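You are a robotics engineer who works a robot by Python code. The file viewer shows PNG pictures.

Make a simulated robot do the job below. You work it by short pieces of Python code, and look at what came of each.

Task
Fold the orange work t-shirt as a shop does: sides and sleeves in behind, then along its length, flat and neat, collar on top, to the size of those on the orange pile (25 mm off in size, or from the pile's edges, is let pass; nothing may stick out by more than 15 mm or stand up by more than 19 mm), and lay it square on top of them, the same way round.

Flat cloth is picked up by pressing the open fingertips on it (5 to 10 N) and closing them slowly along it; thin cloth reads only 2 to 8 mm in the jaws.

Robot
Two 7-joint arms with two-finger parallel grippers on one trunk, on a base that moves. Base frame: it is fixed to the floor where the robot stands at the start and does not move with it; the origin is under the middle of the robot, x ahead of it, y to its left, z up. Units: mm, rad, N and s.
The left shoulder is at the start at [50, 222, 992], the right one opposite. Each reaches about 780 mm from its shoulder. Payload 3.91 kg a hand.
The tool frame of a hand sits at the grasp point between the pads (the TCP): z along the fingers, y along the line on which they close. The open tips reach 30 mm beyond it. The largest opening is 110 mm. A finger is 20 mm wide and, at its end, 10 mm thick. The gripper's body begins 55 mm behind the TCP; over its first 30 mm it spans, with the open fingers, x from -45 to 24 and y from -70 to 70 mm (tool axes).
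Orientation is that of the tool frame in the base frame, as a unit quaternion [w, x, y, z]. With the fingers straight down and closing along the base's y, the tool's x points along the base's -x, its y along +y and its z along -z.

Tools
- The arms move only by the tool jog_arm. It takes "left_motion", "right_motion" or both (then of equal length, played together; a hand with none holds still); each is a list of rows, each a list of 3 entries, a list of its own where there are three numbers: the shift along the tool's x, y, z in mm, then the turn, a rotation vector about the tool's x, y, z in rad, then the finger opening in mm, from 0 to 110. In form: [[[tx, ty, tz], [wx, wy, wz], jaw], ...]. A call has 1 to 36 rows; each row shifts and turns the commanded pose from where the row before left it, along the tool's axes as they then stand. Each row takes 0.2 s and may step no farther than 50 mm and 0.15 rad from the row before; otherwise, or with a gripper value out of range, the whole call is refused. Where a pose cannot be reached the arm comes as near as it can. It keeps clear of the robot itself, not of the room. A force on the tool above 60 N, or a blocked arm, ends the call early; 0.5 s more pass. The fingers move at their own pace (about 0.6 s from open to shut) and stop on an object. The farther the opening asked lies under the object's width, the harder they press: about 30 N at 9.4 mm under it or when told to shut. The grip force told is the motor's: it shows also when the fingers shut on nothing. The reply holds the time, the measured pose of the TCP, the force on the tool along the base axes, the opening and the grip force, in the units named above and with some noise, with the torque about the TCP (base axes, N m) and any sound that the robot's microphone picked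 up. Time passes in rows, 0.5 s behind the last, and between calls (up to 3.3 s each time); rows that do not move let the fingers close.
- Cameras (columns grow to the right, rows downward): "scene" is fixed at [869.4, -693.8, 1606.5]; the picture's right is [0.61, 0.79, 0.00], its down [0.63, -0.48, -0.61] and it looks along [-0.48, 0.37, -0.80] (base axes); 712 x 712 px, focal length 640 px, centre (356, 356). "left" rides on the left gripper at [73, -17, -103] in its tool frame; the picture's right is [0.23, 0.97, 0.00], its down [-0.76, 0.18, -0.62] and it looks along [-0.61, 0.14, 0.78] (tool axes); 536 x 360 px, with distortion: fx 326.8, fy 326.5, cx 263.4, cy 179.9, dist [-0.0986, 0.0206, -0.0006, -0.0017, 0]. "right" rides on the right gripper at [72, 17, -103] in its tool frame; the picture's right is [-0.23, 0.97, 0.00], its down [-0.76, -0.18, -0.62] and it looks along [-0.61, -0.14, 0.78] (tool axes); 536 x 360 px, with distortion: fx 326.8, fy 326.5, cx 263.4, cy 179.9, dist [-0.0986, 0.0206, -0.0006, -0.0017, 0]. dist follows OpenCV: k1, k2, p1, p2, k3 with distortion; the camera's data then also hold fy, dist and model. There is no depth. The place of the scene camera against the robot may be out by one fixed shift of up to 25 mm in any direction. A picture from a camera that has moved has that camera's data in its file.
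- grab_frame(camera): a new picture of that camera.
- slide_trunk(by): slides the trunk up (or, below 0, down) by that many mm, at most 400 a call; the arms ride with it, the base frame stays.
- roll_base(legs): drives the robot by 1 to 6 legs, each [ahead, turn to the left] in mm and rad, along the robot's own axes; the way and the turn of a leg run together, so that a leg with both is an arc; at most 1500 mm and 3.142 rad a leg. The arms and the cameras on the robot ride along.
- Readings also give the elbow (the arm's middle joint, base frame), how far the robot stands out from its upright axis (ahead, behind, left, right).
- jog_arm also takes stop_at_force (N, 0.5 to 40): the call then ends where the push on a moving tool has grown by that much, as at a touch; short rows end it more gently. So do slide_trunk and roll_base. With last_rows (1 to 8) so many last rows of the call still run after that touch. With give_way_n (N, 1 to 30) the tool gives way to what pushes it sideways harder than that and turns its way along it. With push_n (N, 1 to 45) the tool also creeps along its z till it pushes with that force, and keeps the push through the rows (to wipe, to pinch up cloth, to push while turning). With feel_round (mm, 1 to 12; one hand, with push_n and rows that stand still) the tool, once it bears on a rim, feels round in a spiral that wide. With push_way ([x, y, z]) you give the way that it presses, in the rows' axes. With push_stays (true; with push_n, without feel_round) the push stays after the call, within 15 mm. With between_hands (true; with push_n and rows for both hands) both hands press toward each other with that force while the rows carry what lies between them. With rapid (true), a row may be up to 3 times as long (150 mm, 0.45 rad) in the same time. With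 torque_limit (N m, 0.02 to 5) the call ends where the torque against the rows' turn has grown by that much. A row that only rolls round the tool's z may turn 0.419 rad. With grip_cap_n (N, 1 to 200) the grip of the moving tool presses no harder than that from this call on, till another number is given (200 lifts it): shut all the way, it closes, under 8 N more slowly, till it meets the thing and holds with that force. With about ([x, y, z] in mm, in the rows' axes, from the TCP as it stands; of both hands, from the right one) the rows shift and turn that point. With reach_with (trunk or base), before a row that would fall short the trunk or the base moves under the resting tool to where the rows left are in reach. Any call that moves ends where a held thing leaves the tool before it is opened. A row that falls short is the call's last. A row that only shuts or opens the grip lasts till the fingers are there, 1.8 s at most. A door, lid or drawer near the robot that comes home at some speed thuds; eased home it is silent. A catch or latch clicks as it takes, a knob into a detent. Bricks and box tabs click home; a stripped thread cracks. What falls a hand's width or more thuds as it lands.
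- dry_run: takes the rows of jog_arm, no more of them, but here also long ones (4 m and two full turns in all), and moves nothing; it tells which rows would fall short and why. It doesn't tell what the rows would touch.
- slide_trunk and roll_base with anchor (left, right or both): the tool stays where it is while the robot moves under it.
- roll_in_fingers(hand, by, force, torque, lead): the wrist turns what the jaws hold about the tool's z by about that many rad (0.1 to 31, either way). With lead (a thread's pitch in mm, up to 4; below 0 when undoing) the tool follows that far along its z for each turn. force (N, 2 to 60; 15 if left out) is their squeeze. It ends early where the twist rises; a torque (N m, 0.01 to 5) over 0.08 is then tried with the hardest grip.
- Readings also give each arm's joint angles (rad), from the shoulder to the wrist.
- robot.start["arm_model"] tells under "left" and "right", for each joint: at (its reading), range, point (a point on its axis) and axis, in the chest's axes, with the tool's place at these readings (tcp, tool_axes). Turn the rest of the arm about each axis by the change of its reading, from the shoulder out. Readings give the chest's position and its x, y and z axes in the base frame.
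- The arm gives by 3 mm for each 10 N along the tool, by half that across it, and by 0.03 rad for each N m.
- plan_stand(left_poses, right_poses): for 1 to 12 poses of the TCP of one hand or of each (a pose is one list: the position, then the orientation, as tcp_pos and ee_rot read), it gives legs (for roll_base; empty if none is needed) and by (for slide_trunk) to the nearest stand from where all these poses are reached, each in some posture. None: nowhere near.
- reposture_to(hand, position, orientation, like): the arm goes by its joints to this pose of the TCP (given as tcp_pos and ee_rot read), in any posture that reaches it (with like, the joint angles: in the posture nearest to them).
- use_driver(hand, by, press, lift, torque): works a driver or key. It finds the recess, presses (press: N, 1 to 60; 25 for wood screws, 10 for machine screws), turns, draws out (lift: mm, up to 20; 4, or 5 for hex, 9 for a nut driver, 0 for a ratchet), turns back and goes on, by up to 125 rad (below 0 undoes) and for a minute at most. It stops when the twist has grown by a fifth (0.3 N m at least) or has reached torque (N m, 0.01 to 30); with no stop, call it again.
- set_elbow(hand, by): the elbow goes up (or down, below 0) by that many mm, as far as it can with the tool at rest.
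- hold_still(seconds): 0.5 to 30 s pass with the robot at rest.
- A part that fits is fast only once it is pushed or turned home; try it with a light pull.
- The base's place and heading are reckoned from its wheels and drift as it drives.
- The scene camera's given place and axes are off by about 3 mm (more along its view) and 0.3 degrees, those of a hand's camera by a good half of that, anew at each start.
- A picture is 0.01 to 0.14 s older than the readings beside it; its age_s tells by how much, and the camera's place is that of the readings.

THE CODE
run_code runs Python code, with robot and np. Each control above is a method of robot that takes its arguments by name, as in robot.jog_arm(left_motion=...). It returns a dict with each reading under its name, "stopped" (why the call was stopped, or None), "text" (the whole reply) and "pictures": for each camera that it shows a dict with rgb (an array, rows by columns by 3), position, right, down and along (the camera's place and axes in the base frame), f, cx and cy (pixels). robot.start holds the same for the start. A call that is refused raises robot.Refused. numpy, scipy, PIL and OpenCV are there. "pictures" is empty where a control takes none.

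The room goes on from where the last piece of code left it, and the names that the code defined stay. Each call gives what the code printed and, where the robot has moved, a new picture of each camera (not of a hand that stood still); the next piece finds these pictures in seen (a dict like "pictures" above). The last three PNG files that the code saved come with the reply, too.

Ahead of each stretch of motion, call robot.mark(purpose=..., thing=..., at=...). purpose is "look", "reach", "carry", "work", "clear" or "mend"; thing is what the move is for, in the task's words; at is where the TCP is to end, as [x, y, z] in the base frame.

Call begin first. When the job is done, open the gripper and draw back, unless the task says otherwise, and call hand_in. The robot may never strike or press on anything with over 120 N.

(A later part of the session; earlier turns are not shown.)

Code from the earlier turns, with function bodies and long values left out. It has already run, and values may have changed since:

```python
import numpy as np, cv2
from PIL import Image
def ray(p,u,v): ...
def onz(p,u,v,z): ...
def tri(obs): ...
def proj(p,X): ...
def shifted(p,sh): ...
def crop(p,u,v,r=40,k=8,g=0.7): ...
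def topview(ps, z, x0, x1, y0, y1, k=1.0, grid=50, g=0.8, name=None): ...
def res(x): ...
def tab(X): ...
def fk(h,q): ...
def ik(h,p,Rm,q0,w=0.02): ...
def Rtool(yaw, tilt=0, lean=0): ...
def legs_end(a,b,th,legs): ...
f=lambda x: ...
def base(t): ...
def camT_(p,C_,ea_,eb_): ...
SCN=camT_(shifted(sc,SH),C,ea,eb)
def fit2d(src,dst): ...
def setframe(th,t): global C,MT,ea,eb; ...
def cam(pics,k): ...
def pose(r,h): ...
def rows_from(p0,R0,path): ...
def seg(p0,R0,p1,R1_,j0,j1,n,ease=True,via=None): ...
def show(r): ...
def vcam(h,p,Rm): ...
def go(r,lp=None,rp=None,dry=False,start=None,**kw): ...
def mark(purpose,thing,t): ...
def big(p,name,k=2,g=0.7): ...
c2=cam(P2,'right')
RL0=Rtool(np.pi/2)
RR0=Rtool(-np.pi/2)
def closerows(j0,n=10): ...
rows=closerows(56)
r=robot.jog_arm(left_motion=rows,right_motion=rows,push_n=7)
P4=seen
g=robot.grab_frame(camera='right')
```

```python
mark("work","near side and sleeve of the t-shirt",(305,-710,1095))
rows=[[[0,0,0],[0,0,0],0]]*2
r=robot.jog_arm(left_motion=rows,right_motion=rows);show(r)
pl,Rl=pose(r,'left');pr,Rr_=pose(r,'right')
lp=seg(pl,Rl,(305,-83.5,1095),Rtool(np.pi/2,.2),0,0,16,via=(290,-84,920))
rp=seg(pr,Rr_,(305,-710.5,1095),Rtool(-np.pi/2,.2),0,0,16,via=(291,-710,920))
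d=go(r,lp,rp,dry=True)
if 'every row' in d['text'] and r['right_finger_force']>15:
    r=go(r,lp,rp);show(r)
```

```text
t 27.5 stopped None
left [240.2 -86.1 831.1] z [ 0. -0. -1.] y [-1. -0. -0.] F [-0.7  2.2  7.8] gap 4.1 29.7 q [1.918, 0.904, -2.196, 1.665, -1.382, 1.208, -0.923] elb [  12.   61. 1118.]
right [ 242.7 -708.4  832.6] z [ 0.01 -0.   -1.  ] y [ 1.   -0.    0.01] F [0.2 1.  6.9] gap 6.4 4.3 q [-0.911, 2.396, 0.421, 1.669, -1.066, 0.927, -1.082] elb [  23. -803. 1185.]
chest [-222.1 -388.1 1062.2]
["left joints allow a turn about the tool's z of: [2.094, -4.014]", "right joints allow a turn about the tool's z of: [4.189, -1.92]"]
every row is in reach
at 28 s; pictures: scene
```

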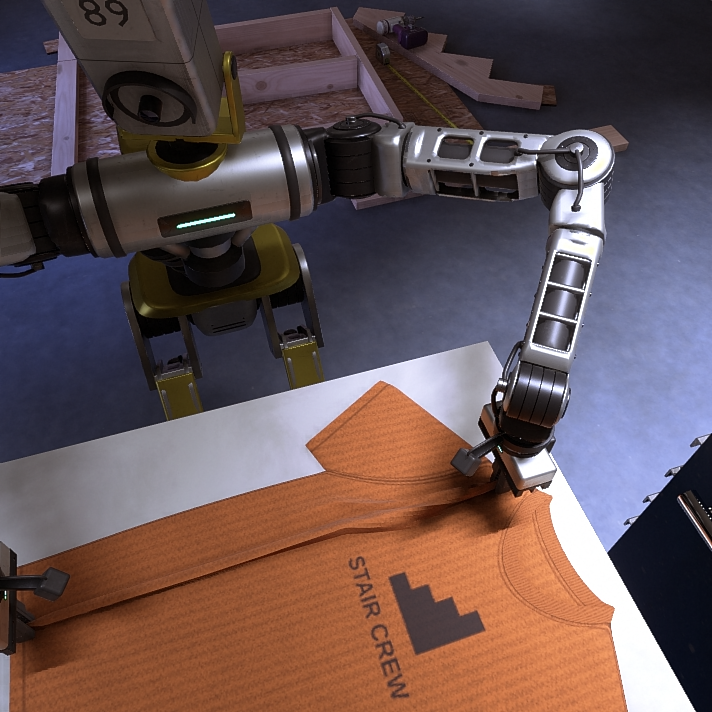

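```python
r=robot.jog_arm(right_motion=[[[0,0,0],[0,0,0],0]],grip_cap_n=30);show(r)
if r['right_finger_force']<15:
    r=robot.hold_still(seconds=0.6);show(r)
```

```text
t 27.8 stopped None
left [240.2 -86.1 831.1] z [ 0. -0. -1.] y [-1. -0. -0.] F [-0.5  2.   7.6] gap 4.1 30.1 q [1.918, 0.904, -2.196, 1.665, -1.382, 1.208, -0.923] elb [  12.   61. 1118.]
right [ 242.7 -708.4  832.6] z [ 0.01 -0.   -1.  ] y [ 1.   -0.    0.01] F [0.2 1.  7. ] gap 6.4 4.4 q [-0.911, 2.396, 0.421, 1.669, -1.066, 0.927, -1.082] elb [  23. -803. 1185.]
chest [-222.1 -388.1 1062.2]
["right joints allow a turn about the tool's z of: [4.189, -1.92]"]
t 28.4 stopped None
left [240.2 -86.1 831.1] z [ 0. -0. -1.] y [-1. -0. -0.] F [-0.4  2.   7.4] gap 4.1 30.3 q [1.918, 0.904, -2.196, 1.665, -1.382, 1.208, -0.923] elb [  12.   61. 1118.]
right [ 242.7 -708.4  832.6] z [ 0.01 -0.   -1.  ] y [ 1.   -0.    0.01] F [0.2 1.  6.9] gap 6.4 4.6 q [-0.911, 2.396, 0.421, 1.669, -1.066, 0.927, -1.082] elb [  23. -803. 1185.]
chest [-222.1 -388.1 1062.2]
at 28 s; pictures: scene
```

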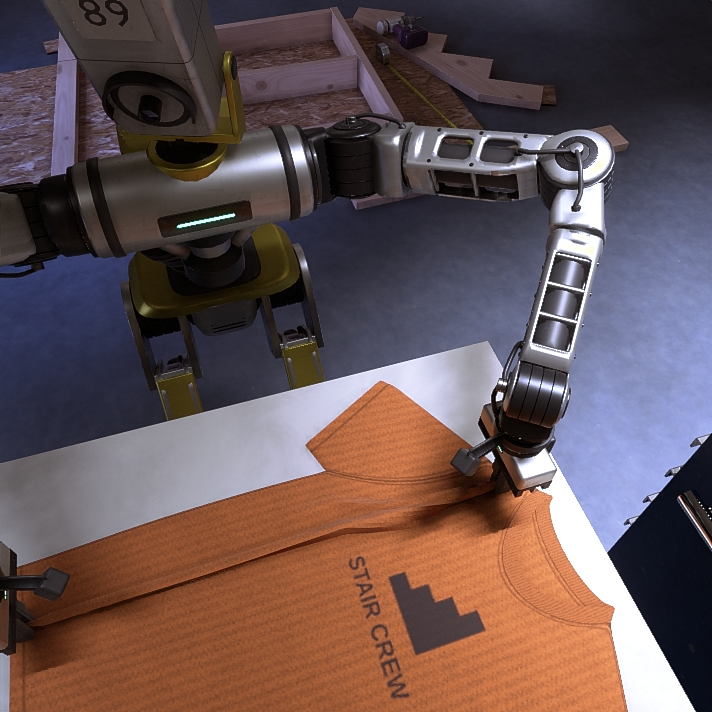

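```python
rows=[[[0,0,-1],[0,0,0],0]]*2+[[[0,0,-1.5],[0,0,0],0]]*2+[[[0,0,-3],[0,0,0],0],[[0,0,-6],[0,0,0],0]]
r=robot.jog_arm(left_motion=rows,right_motion=rows,grip_cap_n=200);show(r)
```

```text
t 30.1 stopped None
left [240.  -85.6 840.7] z [-0.  0. -1.] y [-1. -0.  0.] F [-1.2  1.2  0.3] gap 4.1 30.2 q [1.936, 0.911, -2.185, 1.667, -1.368, 1.239, -0.929] elb [   9.   62. 1121.]
right [ 242.3 -709.   843.3] z [ 0.  0. -1.] y [ 1. -0.  0.] F [-0.5  0.9 -1.5] gap 3.5 30.3 q [-0.887, 2.389, 0.424, 1.665, -1.045, 0.965, -1.098] elb [  18. -804. 1189.]
chest [-221.2 -388.1 1062.1]
["left joints allow a turn about the tool's z of: [2.094, -4.014]", "right joints allow a turn about the tool's z of: [4.189, -1.92]"]
at 30 s; pictures: scene, right, left
```

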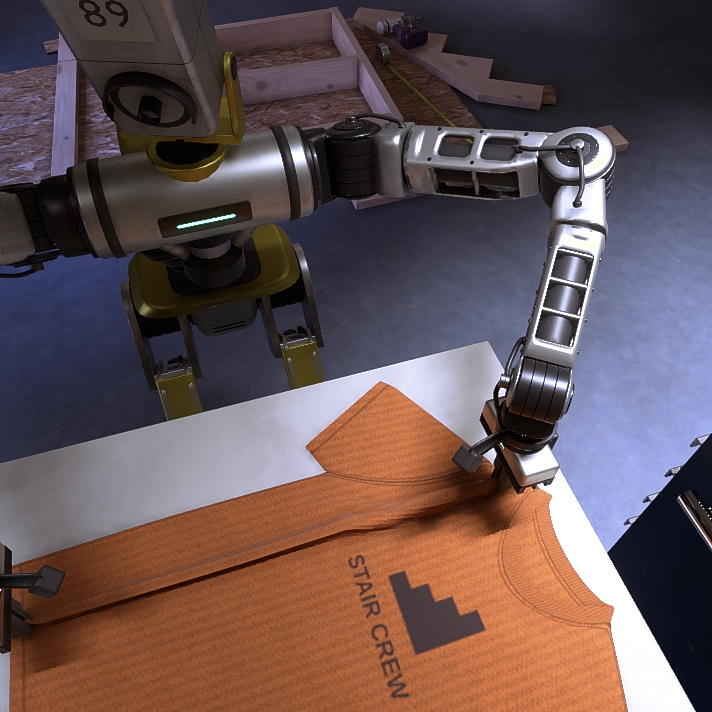

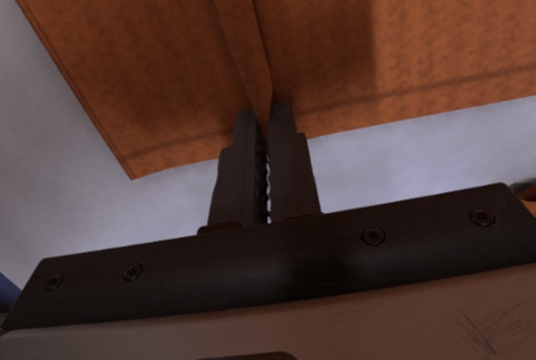

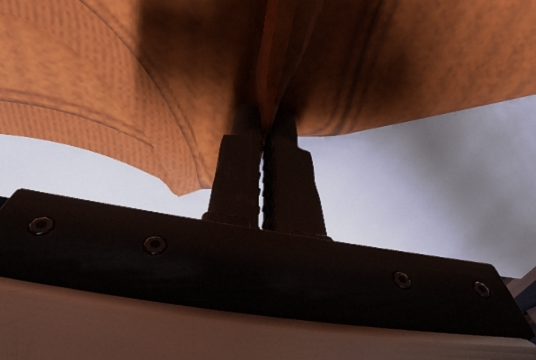

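```python
pl,Rl=pose(r,'left');pr,Rr_=pose(r,'right')
lp=seg(pl,Rl,(300,-84,1078),Rtool(np.pi/2,.15),0,0,14,via=(290,-84.5,920))
rp=seg(pr,Rr_,(300,-710.5,1079),Rtool(-np.pi/2,.15),0,0,14,via=(291,-710,920))
r=go(r,lp,rp);show(r)
```

```text
t 33.3 stopped None
left [ 299.2  -83.5 1078.4] z [ 0.15 -0.   -0.99] y [-0.99 -0.   -0.15] F [-0.1 -0.7 -2.4] gap 4.1 30.0 q [2.246, 0.738, -1.995, 1.265, -1.189, 1.63, -1.126] elb [  10.   24. 1201.]
right [ 299.5 -709.8 1078.4] z [ 0.15 -0.01 -0.99] y [ 0.99 -0.    0.15] F [-0.8  2.3 -1.3] gap 3.5 30.1 q [-0.7, 2.433, 0.792, 1.274, -1.002, 1.508, -1.222] elb [  -3. -791. 1233.]
chest [-221.2 -388.3 1061.8]
["left joints allow a turn about the tool's z of: [1.92, -4.189]", "right joints allow a turn about the tool's z of: [4.189, -1.745]"]
at 33 s; pictures: scene, right, left
```

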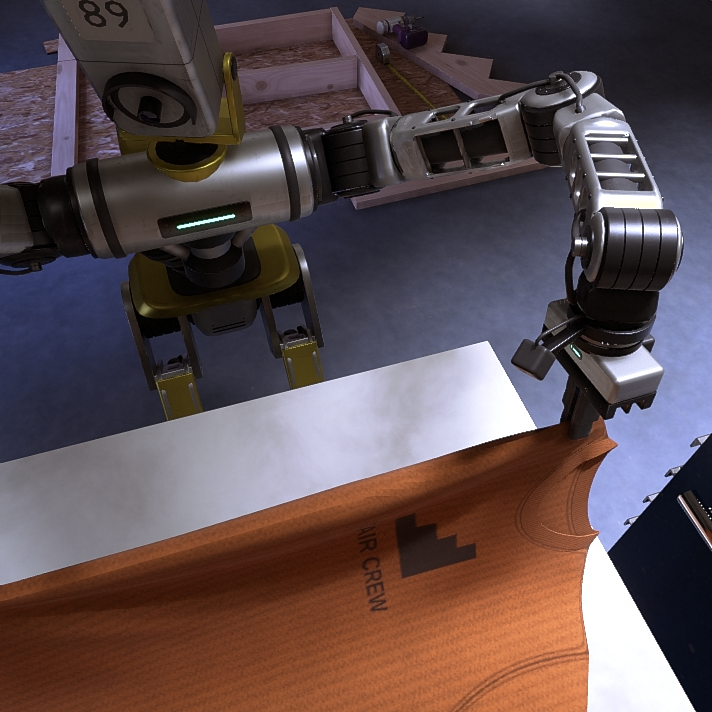

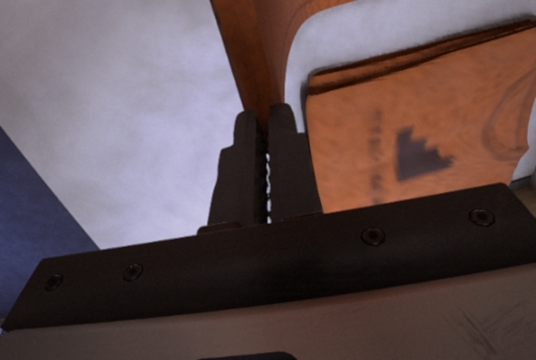

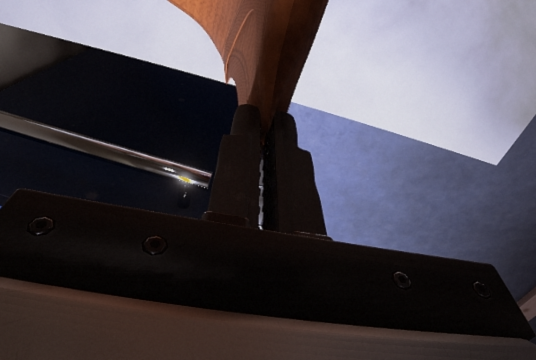

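```python
P5=seen;R5=r
def ona(p,u,v,a):
    o,d=ray(p,u,v);return o+d*(a-o[0])/d[0]
for uv in[(0,586),(100,559),(200,529),(300,497),(400,469),(500,439),(560,424)]: print(uv,np.round(ona(SCN,*uv,303),1))
c5=cam(P5,'right')
print(tri([(c2,276,147.5),(c5,398,180)]),tri([(c2,296,105),(c5,397,132)]),tri([(c2,251,40),(c5,308,95)]))
topview([c5],828,330,760,-1120,-740,k=2.0,grid=20,name='t1.png')
big(P5['scene'],'s.png',2,0.7)
```

```text
(0, 586) [ 303.  -622.3 1069.8]
(100, 559) [ 303.  -542.6 1067.4]
(200, 529) [ 303.  -456.6 1070.7]
(300, 497) [ 303.  -366.4 1078.2]
(400, 469) [ 303.  -272.3 1077.9]
(500, 439) [ 303.  -173.2 1081.7]
(560, 424) [ 303.  -109.6 1077.8]
(array([ 485.97995357, -979.81407097,  832.03702179]), [1.8, 1.8]) (array([ 475.66653894, -883.49405592,  844.05095262]), [0.9, 0.9]) (array([ 369.46344251, -803.87997757,  834.92067602]), [0.4, 0.4])
at 33 s; pictures: t1.png, s.png
```

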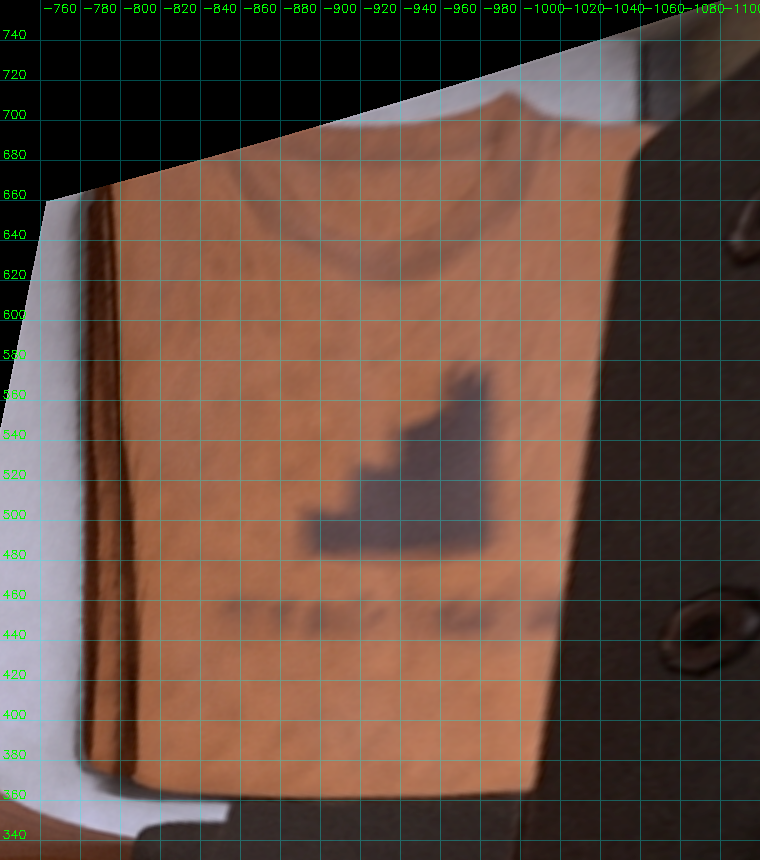

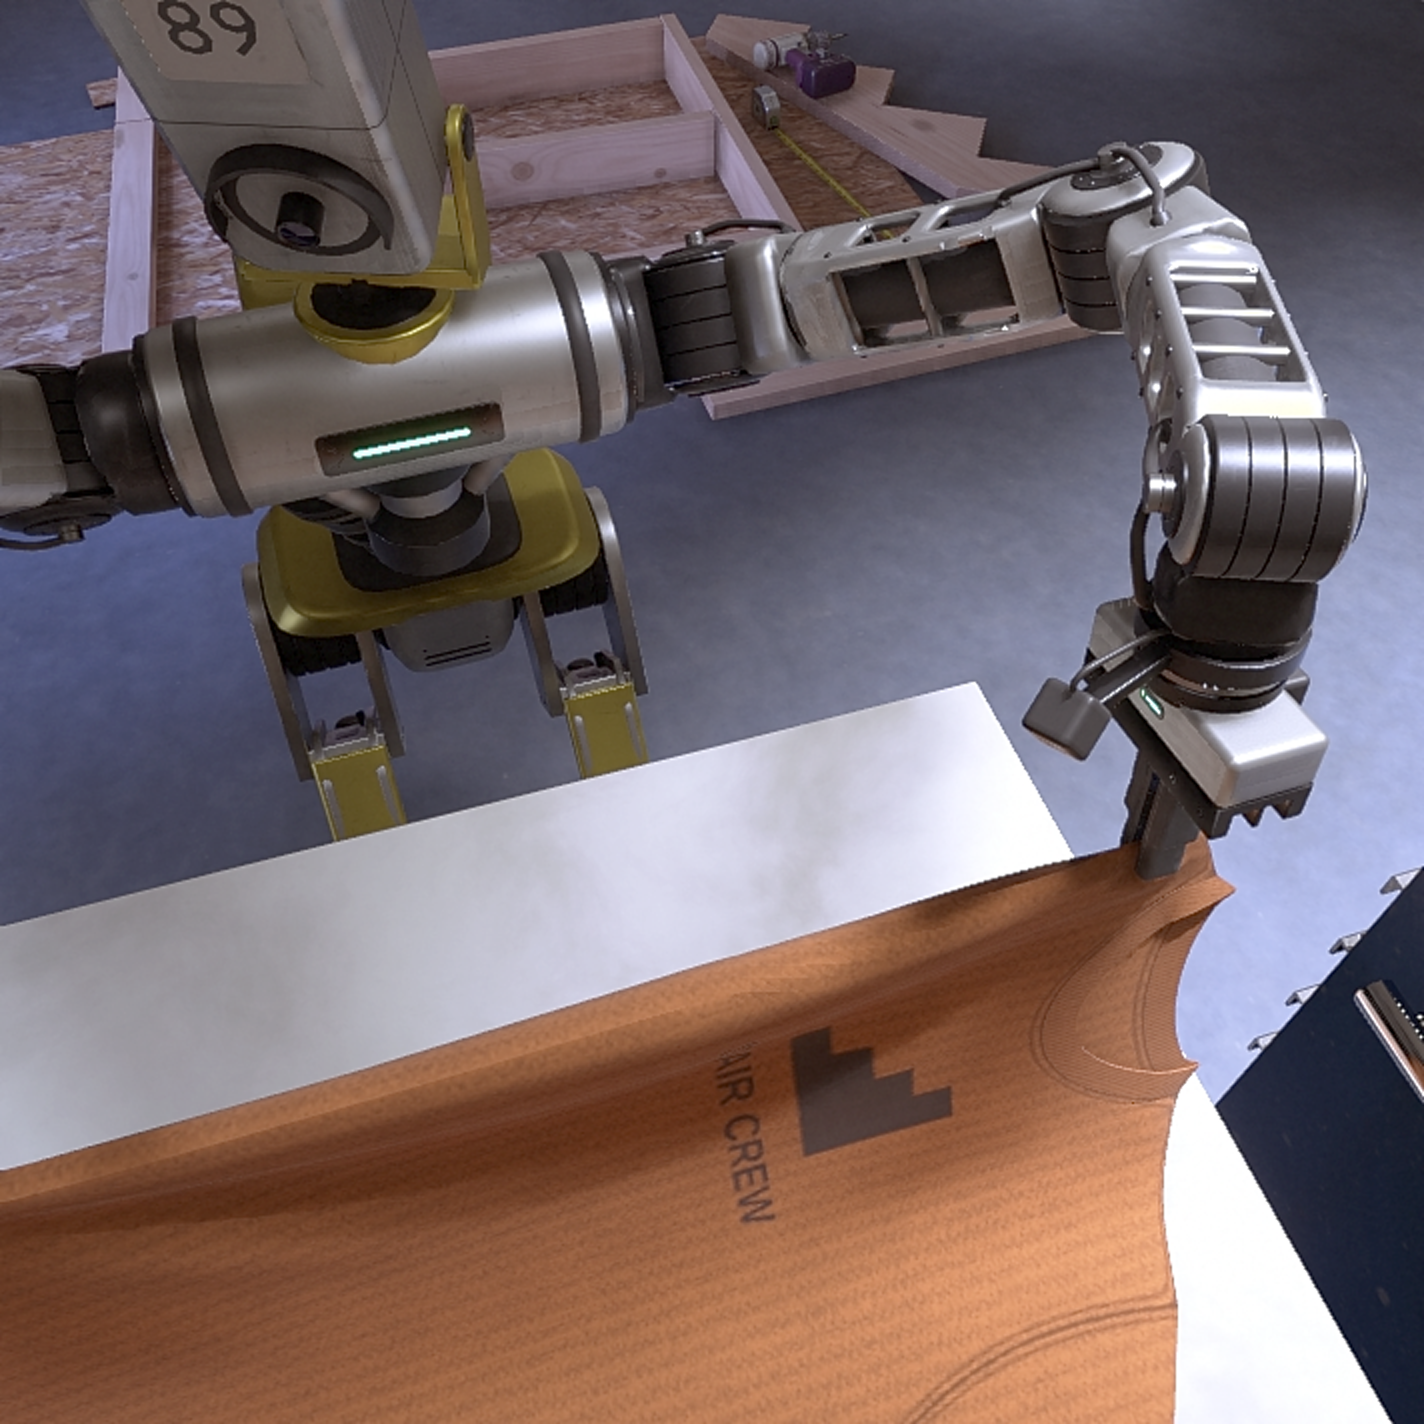

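```python
from scipy.interpolate import PchipInterpolator
def tip_path(keys,n,ease=True):
    # keys rows: parameters; first two/three columns give the length measure
    K=np.array(keys,float);d=np.r_[0,np.cumsum(np.linalg.norm(np.diff(K[:,:3],axis=0),axis=1)+1e-6)];d/=d[-1]
    f=PchipInterpolator(d,K,axis=0);u=np.arange(1,n+1)/n
    if ease: u=0.5*u+0.5*(3*u*u-2*u**3)
    return f(u)
def mk(K,yaw,jaw=0):
    out=[]
    for k in K:
        Rm=Rtool(yaw,k[3]);out.append((np.array([k[0],k[1],802+k[2]])-30*Rm[:,2],Rm,jaw if len(k)<5 else k[4]))
    return out
for te in(.25,.35,.45):
    keys=lambda b0,b1:[(303.7,b0,246.8,.15),(290,b1,226,.15),(168,b1,100,.2),(95,b1,30,te*.8),(48,b1,7,te)]
    lp=mk(tip_path(keys(-83.5,-81.5),22),np.pi/2);rp=mk(tip_path(keys(-710,-712),22),-np.pi/2)
    print(te);d=go(r,lp,rp,dry=True)
```

```text
0.25
left hand would fall short: row 20, 21, 22 (row 20: joint 4 at its end (1 is at the shoulder); short by 8.0 mm and 0.017 rad; the last pose is in reach with the trunk moved by 100.0 mm; with reach_with the robot looks for a place from which the rows are in reach)
right hand would fall short: row 20, 21, 22 (row 20: joint 4 at its end (1 is at the shoulder); short by 4.0 mm and 0.0 rad; the last pose is in reach with the trunk moved by 100.0 mm; with reach_with the robot looks for a place from which the rows are in reach)
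0.35
left hand would fall short: row 19, 20, 21, 22 (row 19: joint 4 at its end (1 is at the shoulder); short by 13.0 mm and 0.017 rad; the last pose is in reach with the trunk moved by 100.0 mm; with reach_with the robot looks for a place from which the rows are in reach)
right hand would fall short: row 19, 20, 21, 22 (row 19: joint 4 at its end (1 is at the shoulder); short by 9.0 mm and 0.017 rad; the last pose is in reach with the trunk moved by 100.0 mm; with reach_with the robot looks for a place from which the rows are in reach)
0.45
left hand would fall short: row 18, 19, 20, 21, 22 (row 18: joint 4 at its end (1 is at the shoulder); short by 14.0 mm and 0.017 rad; the last pose is in reach with the trunk moved by 150.0 mm; with reach_with the robot looks for a place from which the rows are in reach)
right hand would fall short: row 18, 19, 20, 21, 22 (row 18: joint 4 at its end (1 is at the shoulder); short by 11.0 mm and 0.017 rad; the last pose is in reach with the trunk moved by 100.0 mm; with reach_with the robot looks for a place from which the rows are in reach)
at 34 s; pictures: scene
```

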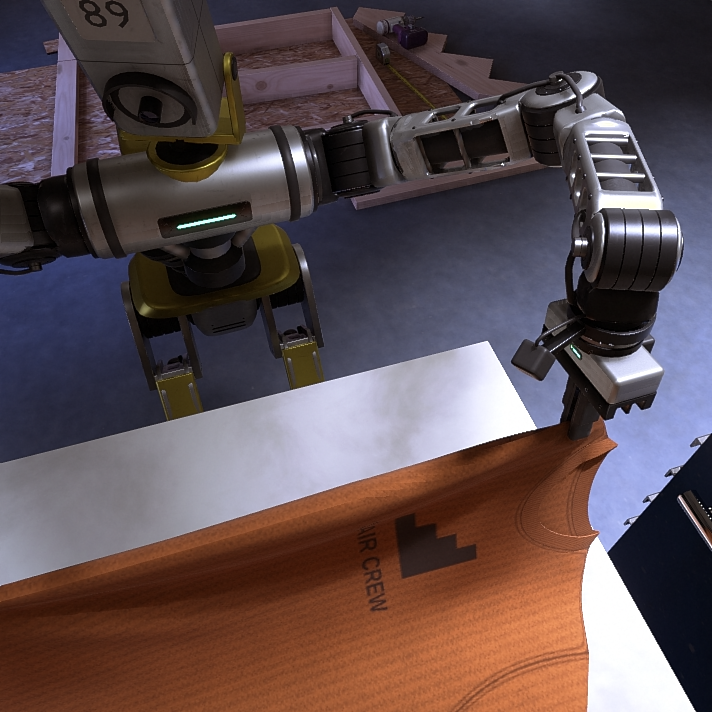

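```python
mark("work","near side and sleeve of the t-shirt",(40,-712,837))
r=robot.slide_trunk(by=110,anchor='both');show(r)
te=.33
keys=lambda b0,b1:[(303.7,b0,246.8,.15),(290,b1,226,.15),(168,b1,100,.15),(95,b1,30,te*.75),(48,b1,7,te)]
lp=mk(tip_path(keys(-83.5,-81.5),24),np.pi/2);rp=mk(tip_path(keys(-710,-712),24),-np.pi/2)
d=go(r,lp,rp,dry=True)
```

```text
t 36.5 stopped None
left [ 299.1  -83.6 1077.7] z [ 0.15 -0.   -0.99] y [-0.99 -0.   -0.15] F [-1.1  0.9 -1.1] gap 4.1 30.1 q [2.107, 0.831, -2.07, 1.468, -1.286, 1.393, -1.037] elb [  12.   45. 1272.]
right [ 299.7 -708.9 1077.8] z [ 0.15 -0.01 -0.99] y [ 0.99 -0.    0.15] F [-1.   2.2 -0.5] gap 3.5 30.2 q [-0.822, 2.349, 0.723, 1.477, -1.112, 1.253, -1.124] elb [   4. -810. 1308.]
chest [-221.1 -388.1 1170.9]
every row is in reach
at 37 s; pictures: scene
```

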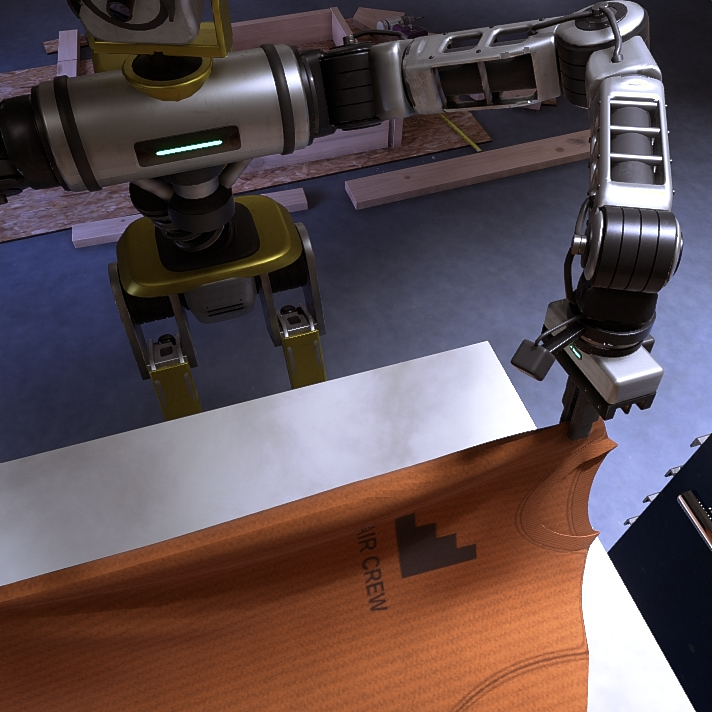

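```python
r=go(r,lp[:13],rp[:13]);show(r)
```

```text
t 39.9 stopped None
left [167.  -81.  935.7] z [ 0.15 -0.   -0.99] y [-0.99  0.   -0.15] F [-1.5 -0.1  0. ] gap 4.1 30.4 q [1.906, 1.225, -2.135, 2.094, -1.714, 1.197, -0.707] elb [ -64.  111. 1201.]
right [ 167.1 -712.   935.7] z [ 0.15  0.   -0.99] y [ 0.99 -0.    0.15] F [0.2 2.9 0.3] gap 3.5 30.3 q [-0.761, 2.002, 0.421, 2.098, -1.604, 0.979, -0.742] elb [ -61. -875. 1255.]
chest [-221.1 -388.1 1172.5]
["left joints allow a turn about the tool's z of: [2.269, -3.665]", "right joints allow a turn about the tool's z of: [3.665, -2.269]"]
at 40 s; pictures: scene, right, left
```

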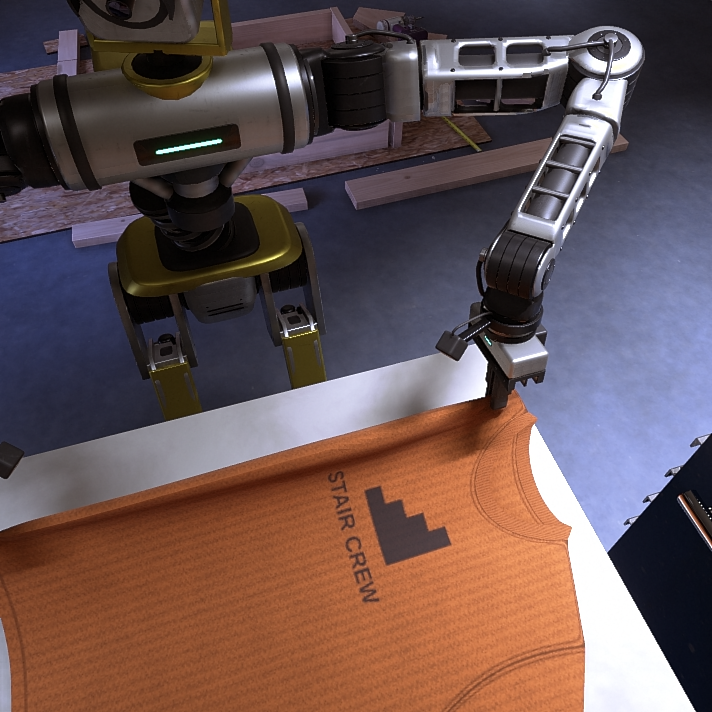

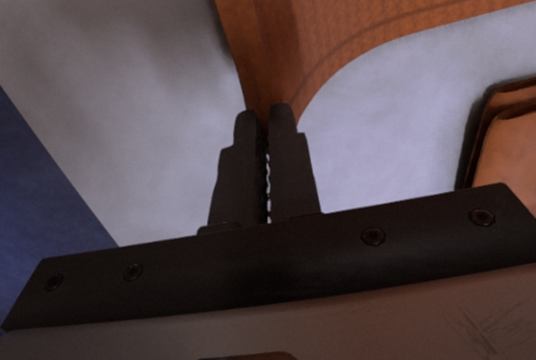

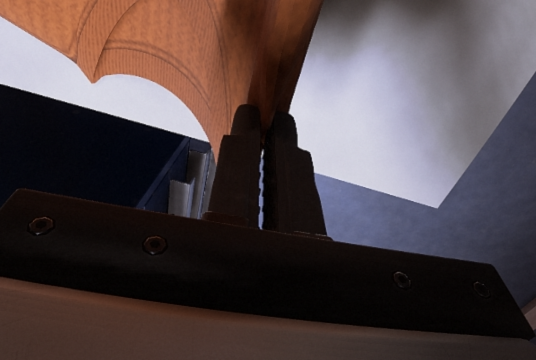

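```python
r=go(r,lp[13:],rp[13:]);show(r)
P6={k:robot.grab_frame(camera=k)['pictures'][k] for k in('scene',)}
topview([cam(P6,'scene')],803,-30,580,-760,20,k=1.6,grid=50,name='t3.png')
```

```text
t 43.5 stopped None
left [ 38.1 -81.3 838.2] z [ 0.32  0.   -0.95] y [-0.95  0.01 -0.32] F [-0.6 -0.   0.1] gap 4.1 29.8 q [1.511, 1.55, -2.309, 2.468, -2.597, 0.979, -0.328] elb [-158.  132. 1158.]
right [  38.6 -712.9  838.5] z [ 0.32  0.   -0.95] y [0.95 0.   0.32] F [0.5 2.5 0.2] gap 3.5 29.6 q [-0.93, 1.185, 0.288, 2.45, -2.491, 1.121, -0.757] elb [-238. -888. 1093.]
chest [-221.2 -388.1 1172.2]
["left joints allow a turn about the tool's z of: [2.618, -3.316]", "right joints allow a turn about the tool's z of: [3.316, -2.443]"]
at 44 s; pictures: scene, right, left, t3.png
```

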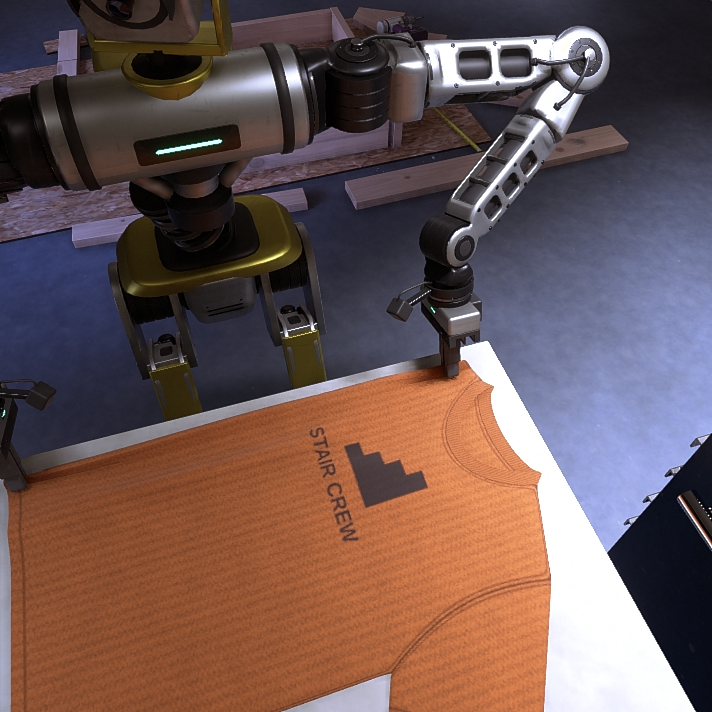

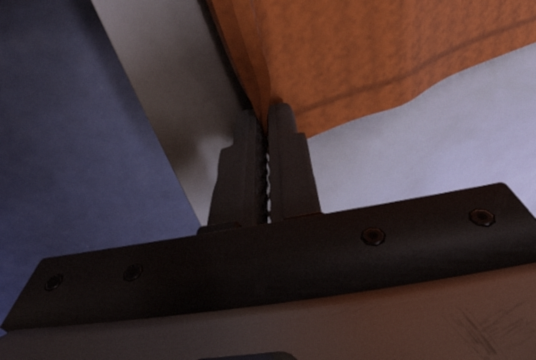

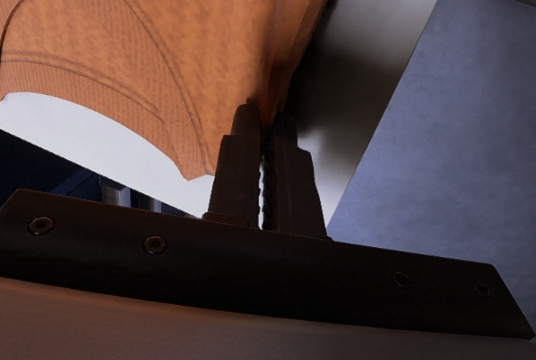

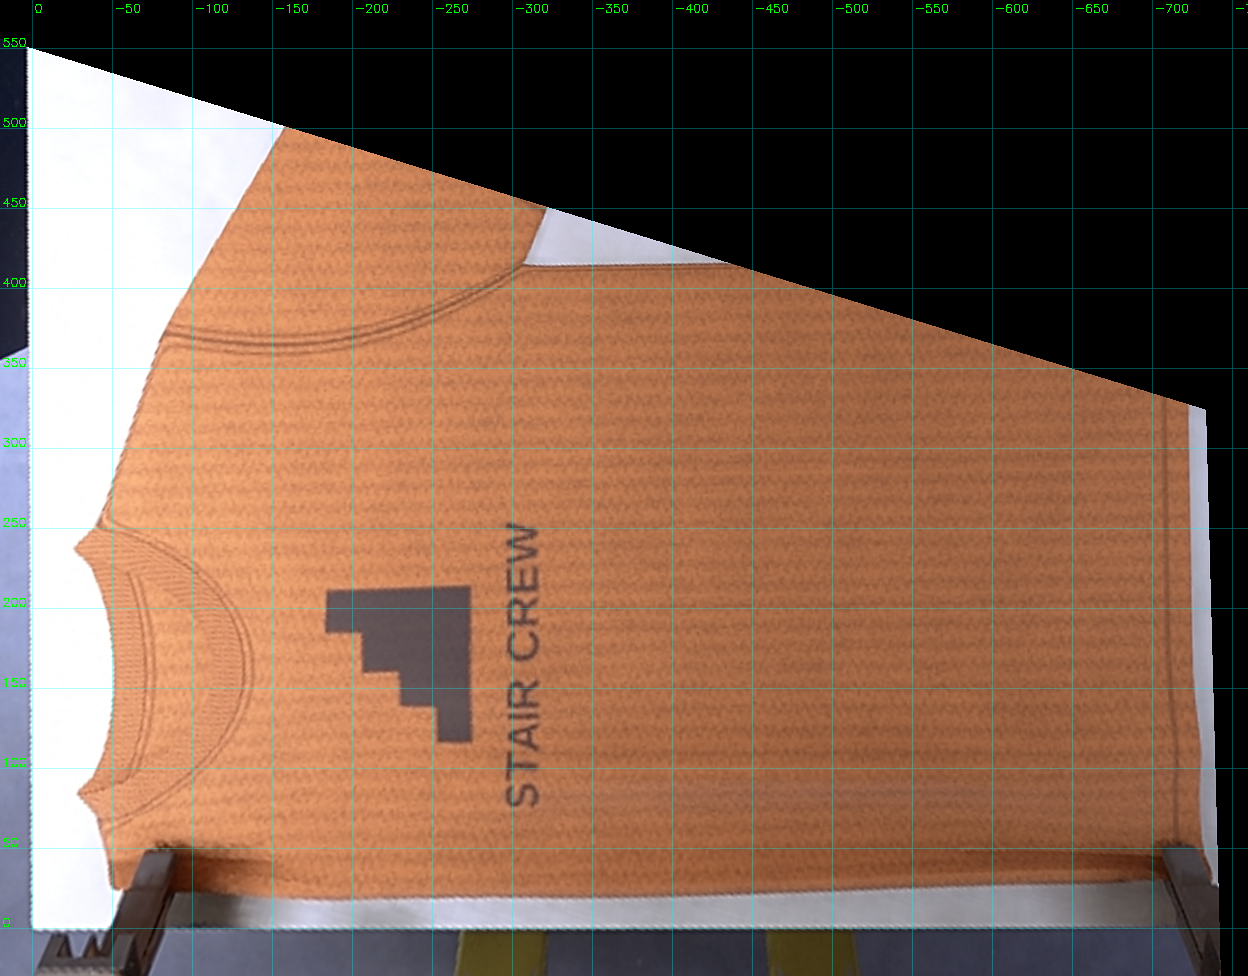

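```python
def mk2(K,yaw): return mk(K,yaw)
def rel(b): return [(47.5,b,8.5,.32,14),(47,b,10,.29,28),(46,b,12,.25,42),(45,b,16,.2,54),(45,b,26,.13,56),(50,b,42,.08,56),(66,b,58,.04,56),(95,b,70,0,56),(130,b,76,0,56),(165,b,78,0,56),(190,b,78,0,56)]
lp=mk(rel(-81.5),np.pi/2);rp=mk(rel(-712.5),-np.pi/2)
d=go(r,lp,rp,dry=True)
if 'every row' in d['text']:
    mark("clear","orange work t-shirt",(190,-712,910))
    r=go(r,lp,rp);show(r)
    P7={k:robot.grab_frame(camera=k)['pictures'][k] for k in('scene',)}
    topview([cam(P7,'scene')],803,-30,580,-760,20,k=1.6,grid=50,name='t3.png')
```

```text
every row is in reach
t 46.4 stopped None
left [189.7 -80.3 909.7] z [-0.   -0.01 -1.  ] y [-1.   -0.01  0.  ] F [-1.1  0.8  1.1] gap 57.1 0.0 q [1.649, 1.105, -1.913, 1.864, -1.611, 1.3, -0.819] elb [ -27.   94. 1177.]
right [ 189.  -712.2  909.7] z [ 0.   -0.01 -1.  ] y [1. 0. 0.] F [-0.3 -0.3  0.1] gap 56.8 0.0 q [-0.962, 2.176, 0.504, 1.878, -1.379, 0.972, -0.888] elb [ -10. -847. 1259.]
chest [-221.3 -388.1 1172. ]
["left joints allow a turn about the tool's z of: [2.094, -3.84]", "right joints allow a turn about the tool's z of: [4.014, -2.094]"]
at 46 s; pictures: scene, right, left, t3.png
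```

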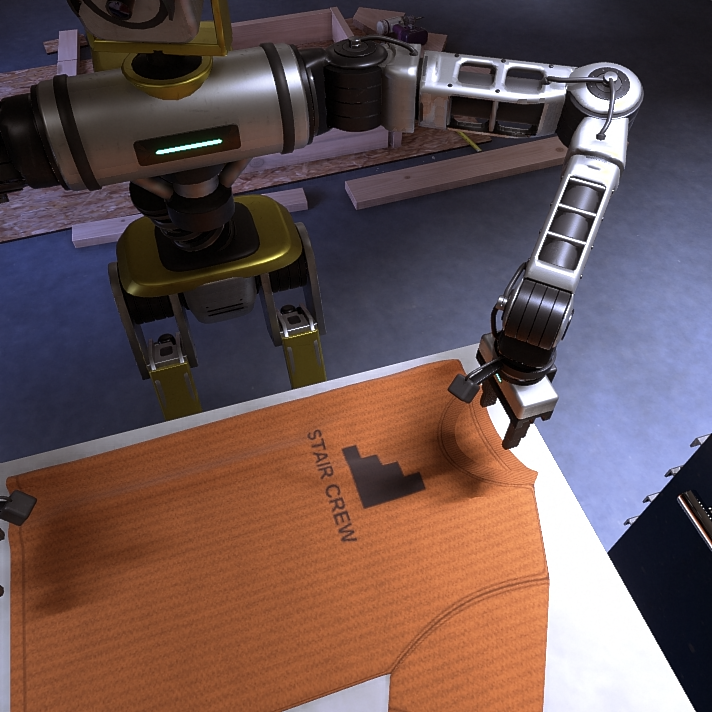

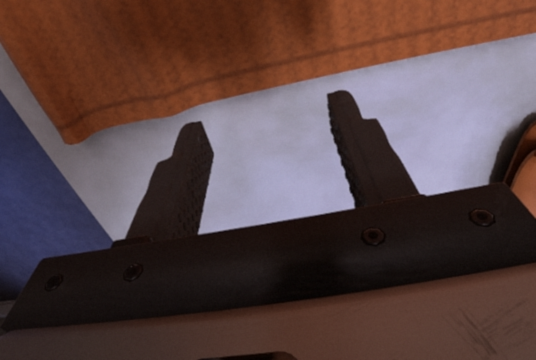

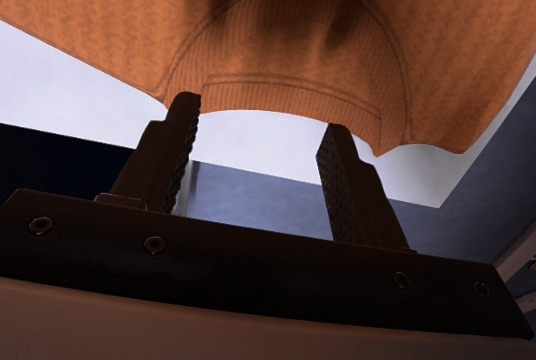

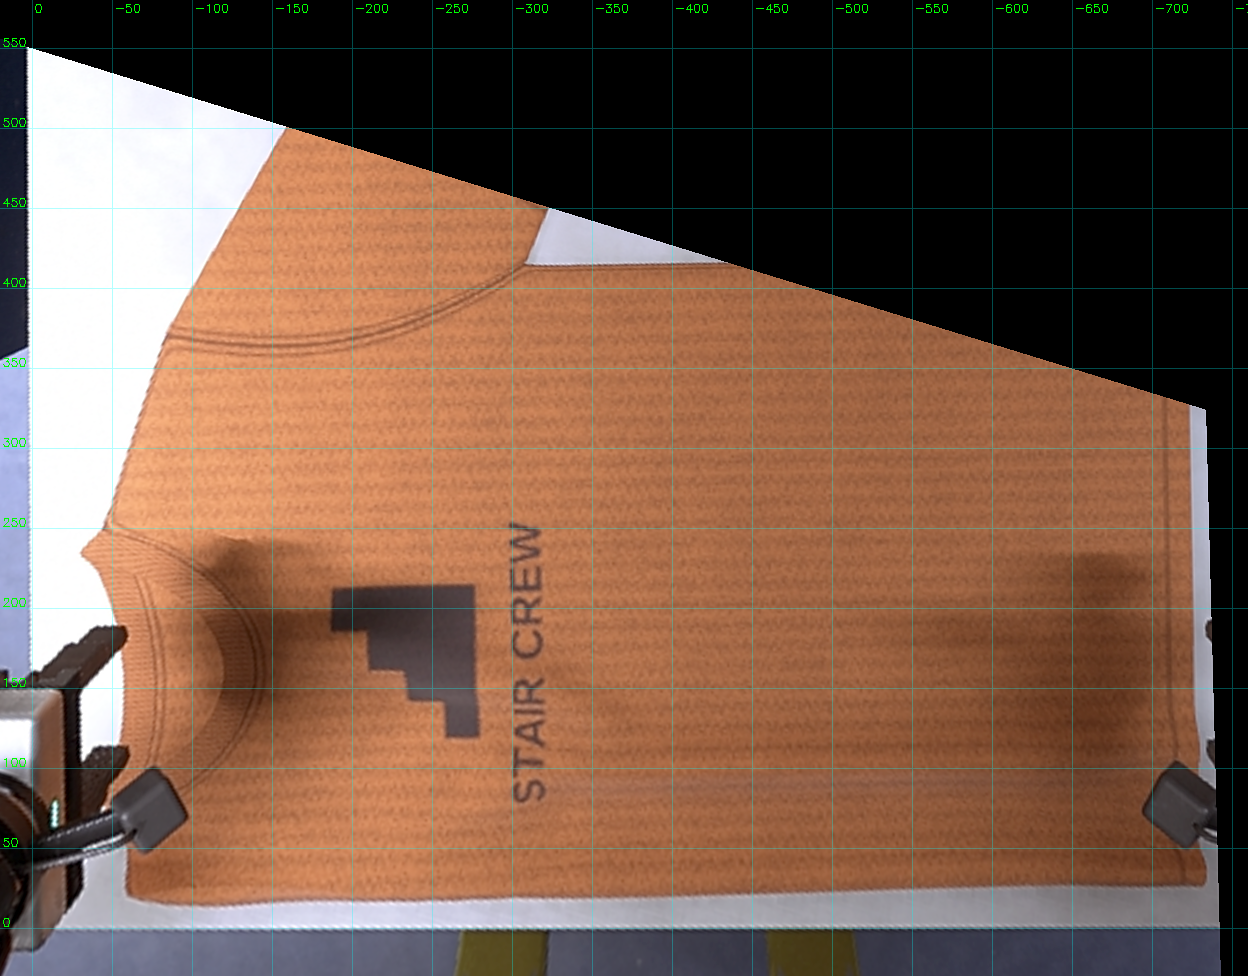

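```python
P7=seen;R7=r
s7,l7,r7=cam(P7,'scene'),cam(P7,'left'),cam(P7,'right')
a=np.hstack([crop(s7,30,500,40,8),crop(r7,100,115,40,8)]);b=np.hstack([crop(s7,450,385,40,8),crop(l7,440,130,40,8)])
Image.fromarray(np.vstack([a,b])).save('c.png')
a=topview([r7],804,-20,460,-780,-620,k=2.5,grid=20);b=topview([l7],804,-20,460,-160,0,k=2.5,grid=20)
Image.fromarray(np.hstack([b,a])).save('t1.png')
```

```text
at 46 s; pictures: c.png, t1.png
```

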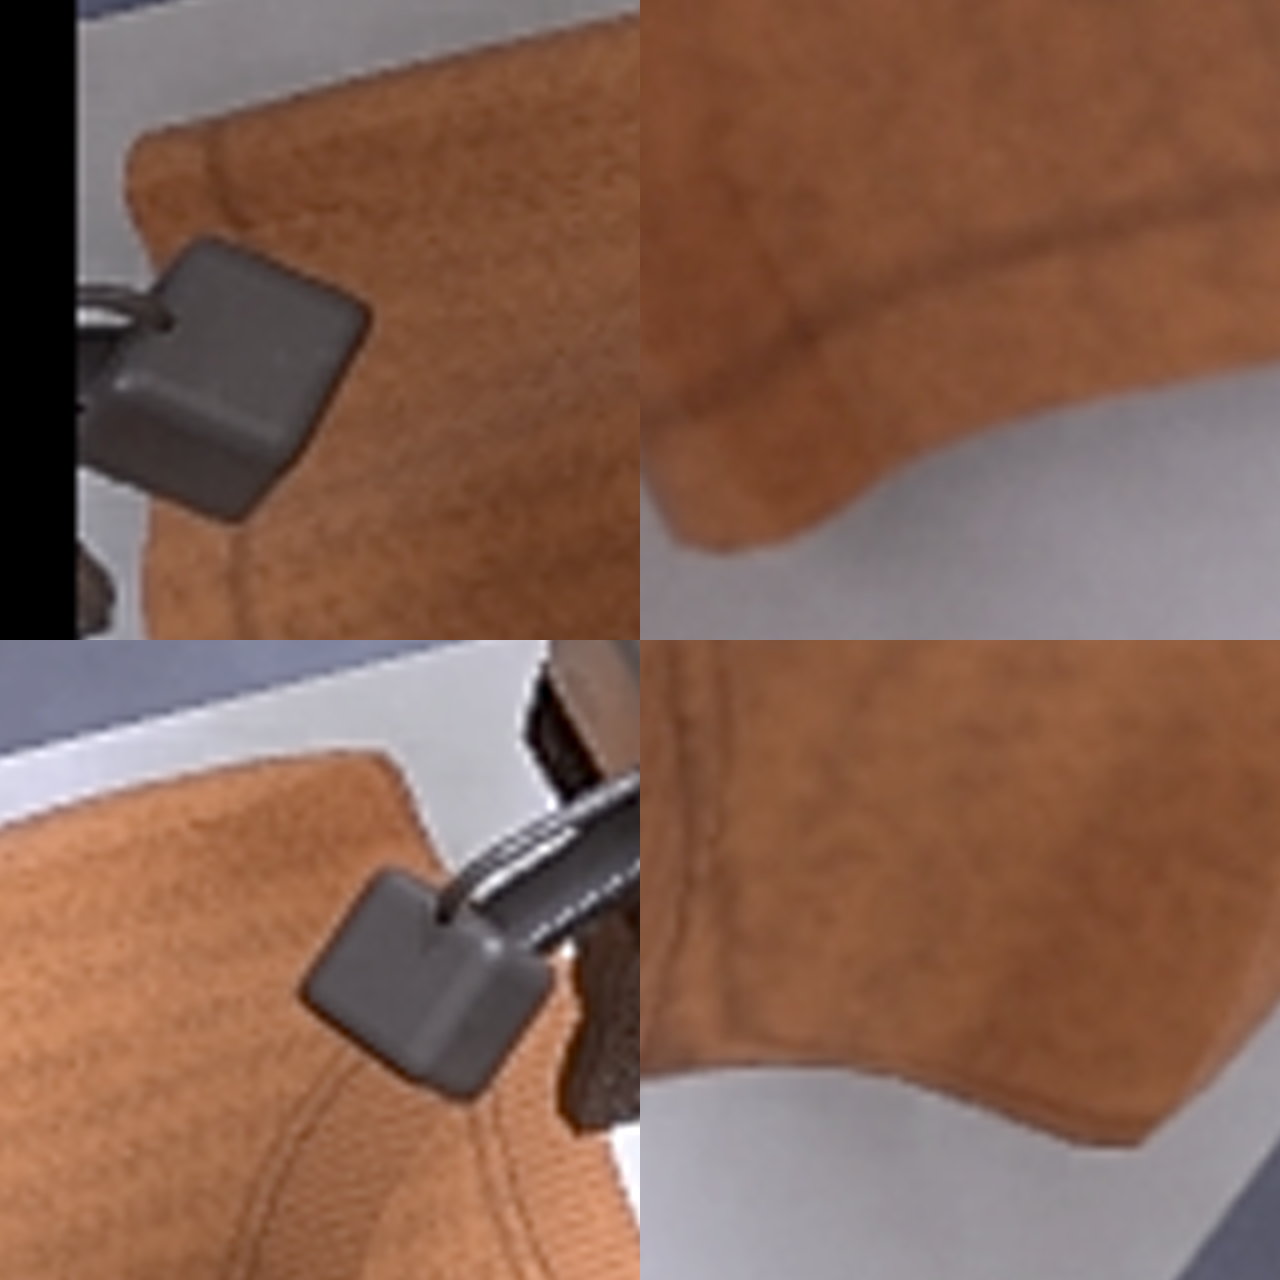

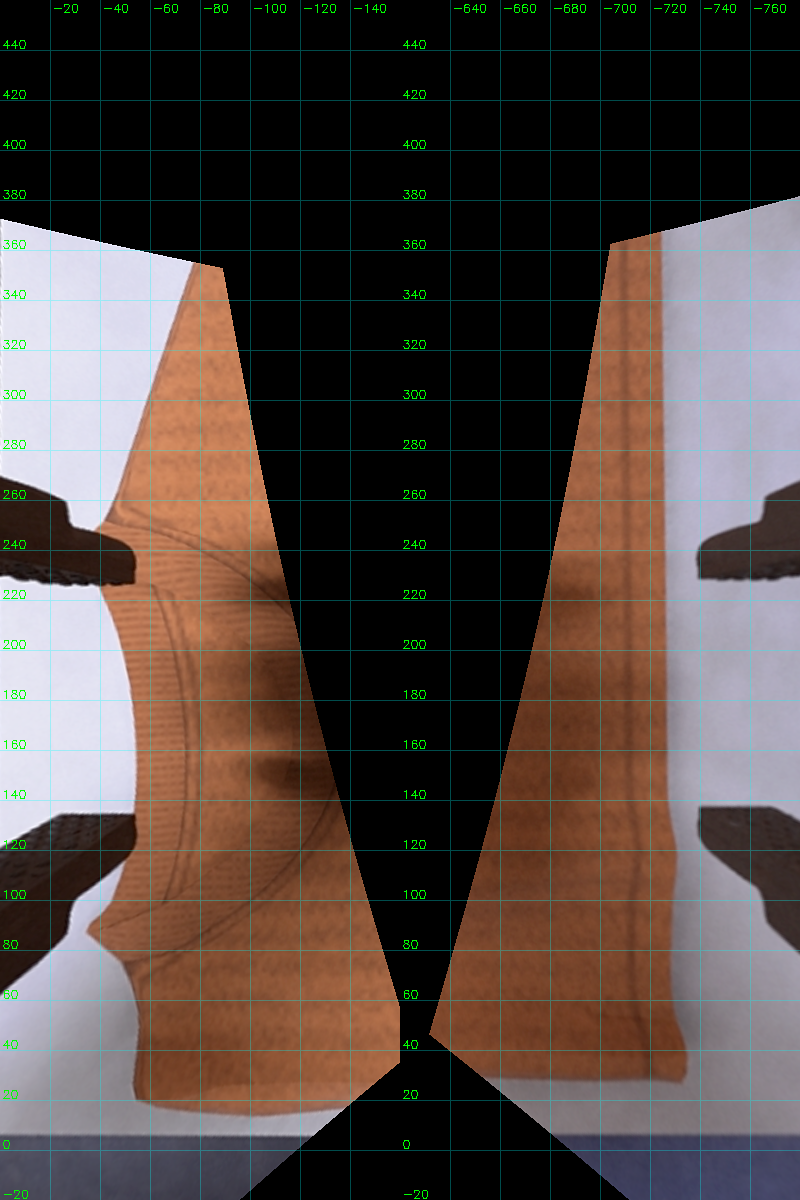

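```python
def pinch(r,j0,hands=('left','right'),F=6.5,n=5):
    rows=[[[0,0,3],[0,0,0],j0],[[0,0,1],[0,0,0],j0]]+[[[0,0,0],[0,0,0],j0]]*4
    r=robot.jog_arm(**{h+'_motion':rows for h in hands},push_n=F);show(r)
    if r['stopped']: return r
    rows=[[[0,0,0],[0,0,0],float(v)] for v in np.linspace(j0,14,n+1)[1:]]+[[[0,0,0],[0,0,0],0]]
    r=robot.jog_arm(**{h+'_motion':rows for h in hands},push_n=F);show(r)
    return r
pl,Rl=pose(r,'left');pr,Rr_=pose(r,'right')
lp=seg(pl,Rl,(301.5,-88,840),RL0,56,56,8,via=(295,-88,905))
rp=seg(pr,Rr_,(312,-706,841),RR0,56,56,8,via=(305,-706,905))
d=go(r,lp,rp,dry=True)
if 'every row' in d['text']:
    mark("reach","orange work t-shirt",(312,-706,832))
    r=go(r,lp,rp);show(r)
    r=pinch(r,56)
    P8={k:robot.grab_frame(camera=k)['pictures'][k] for k in('scene',)}
    topview([cam(P8,'scene')],803,-30,580,-760,20,k=1.6,grid=50,name='t3.png')
```

```text
right hand would fall short: row 5, 6, 7, 8 (row 5: joint 1, 2 at its end (1 is at the shoulder); short by 7.0 mm and 0.0 rad; another posture of the arm reaches the last pose; with reach_with the robot looks for a place from which the rows are in reach)
at 46 s; pictures: scene
```

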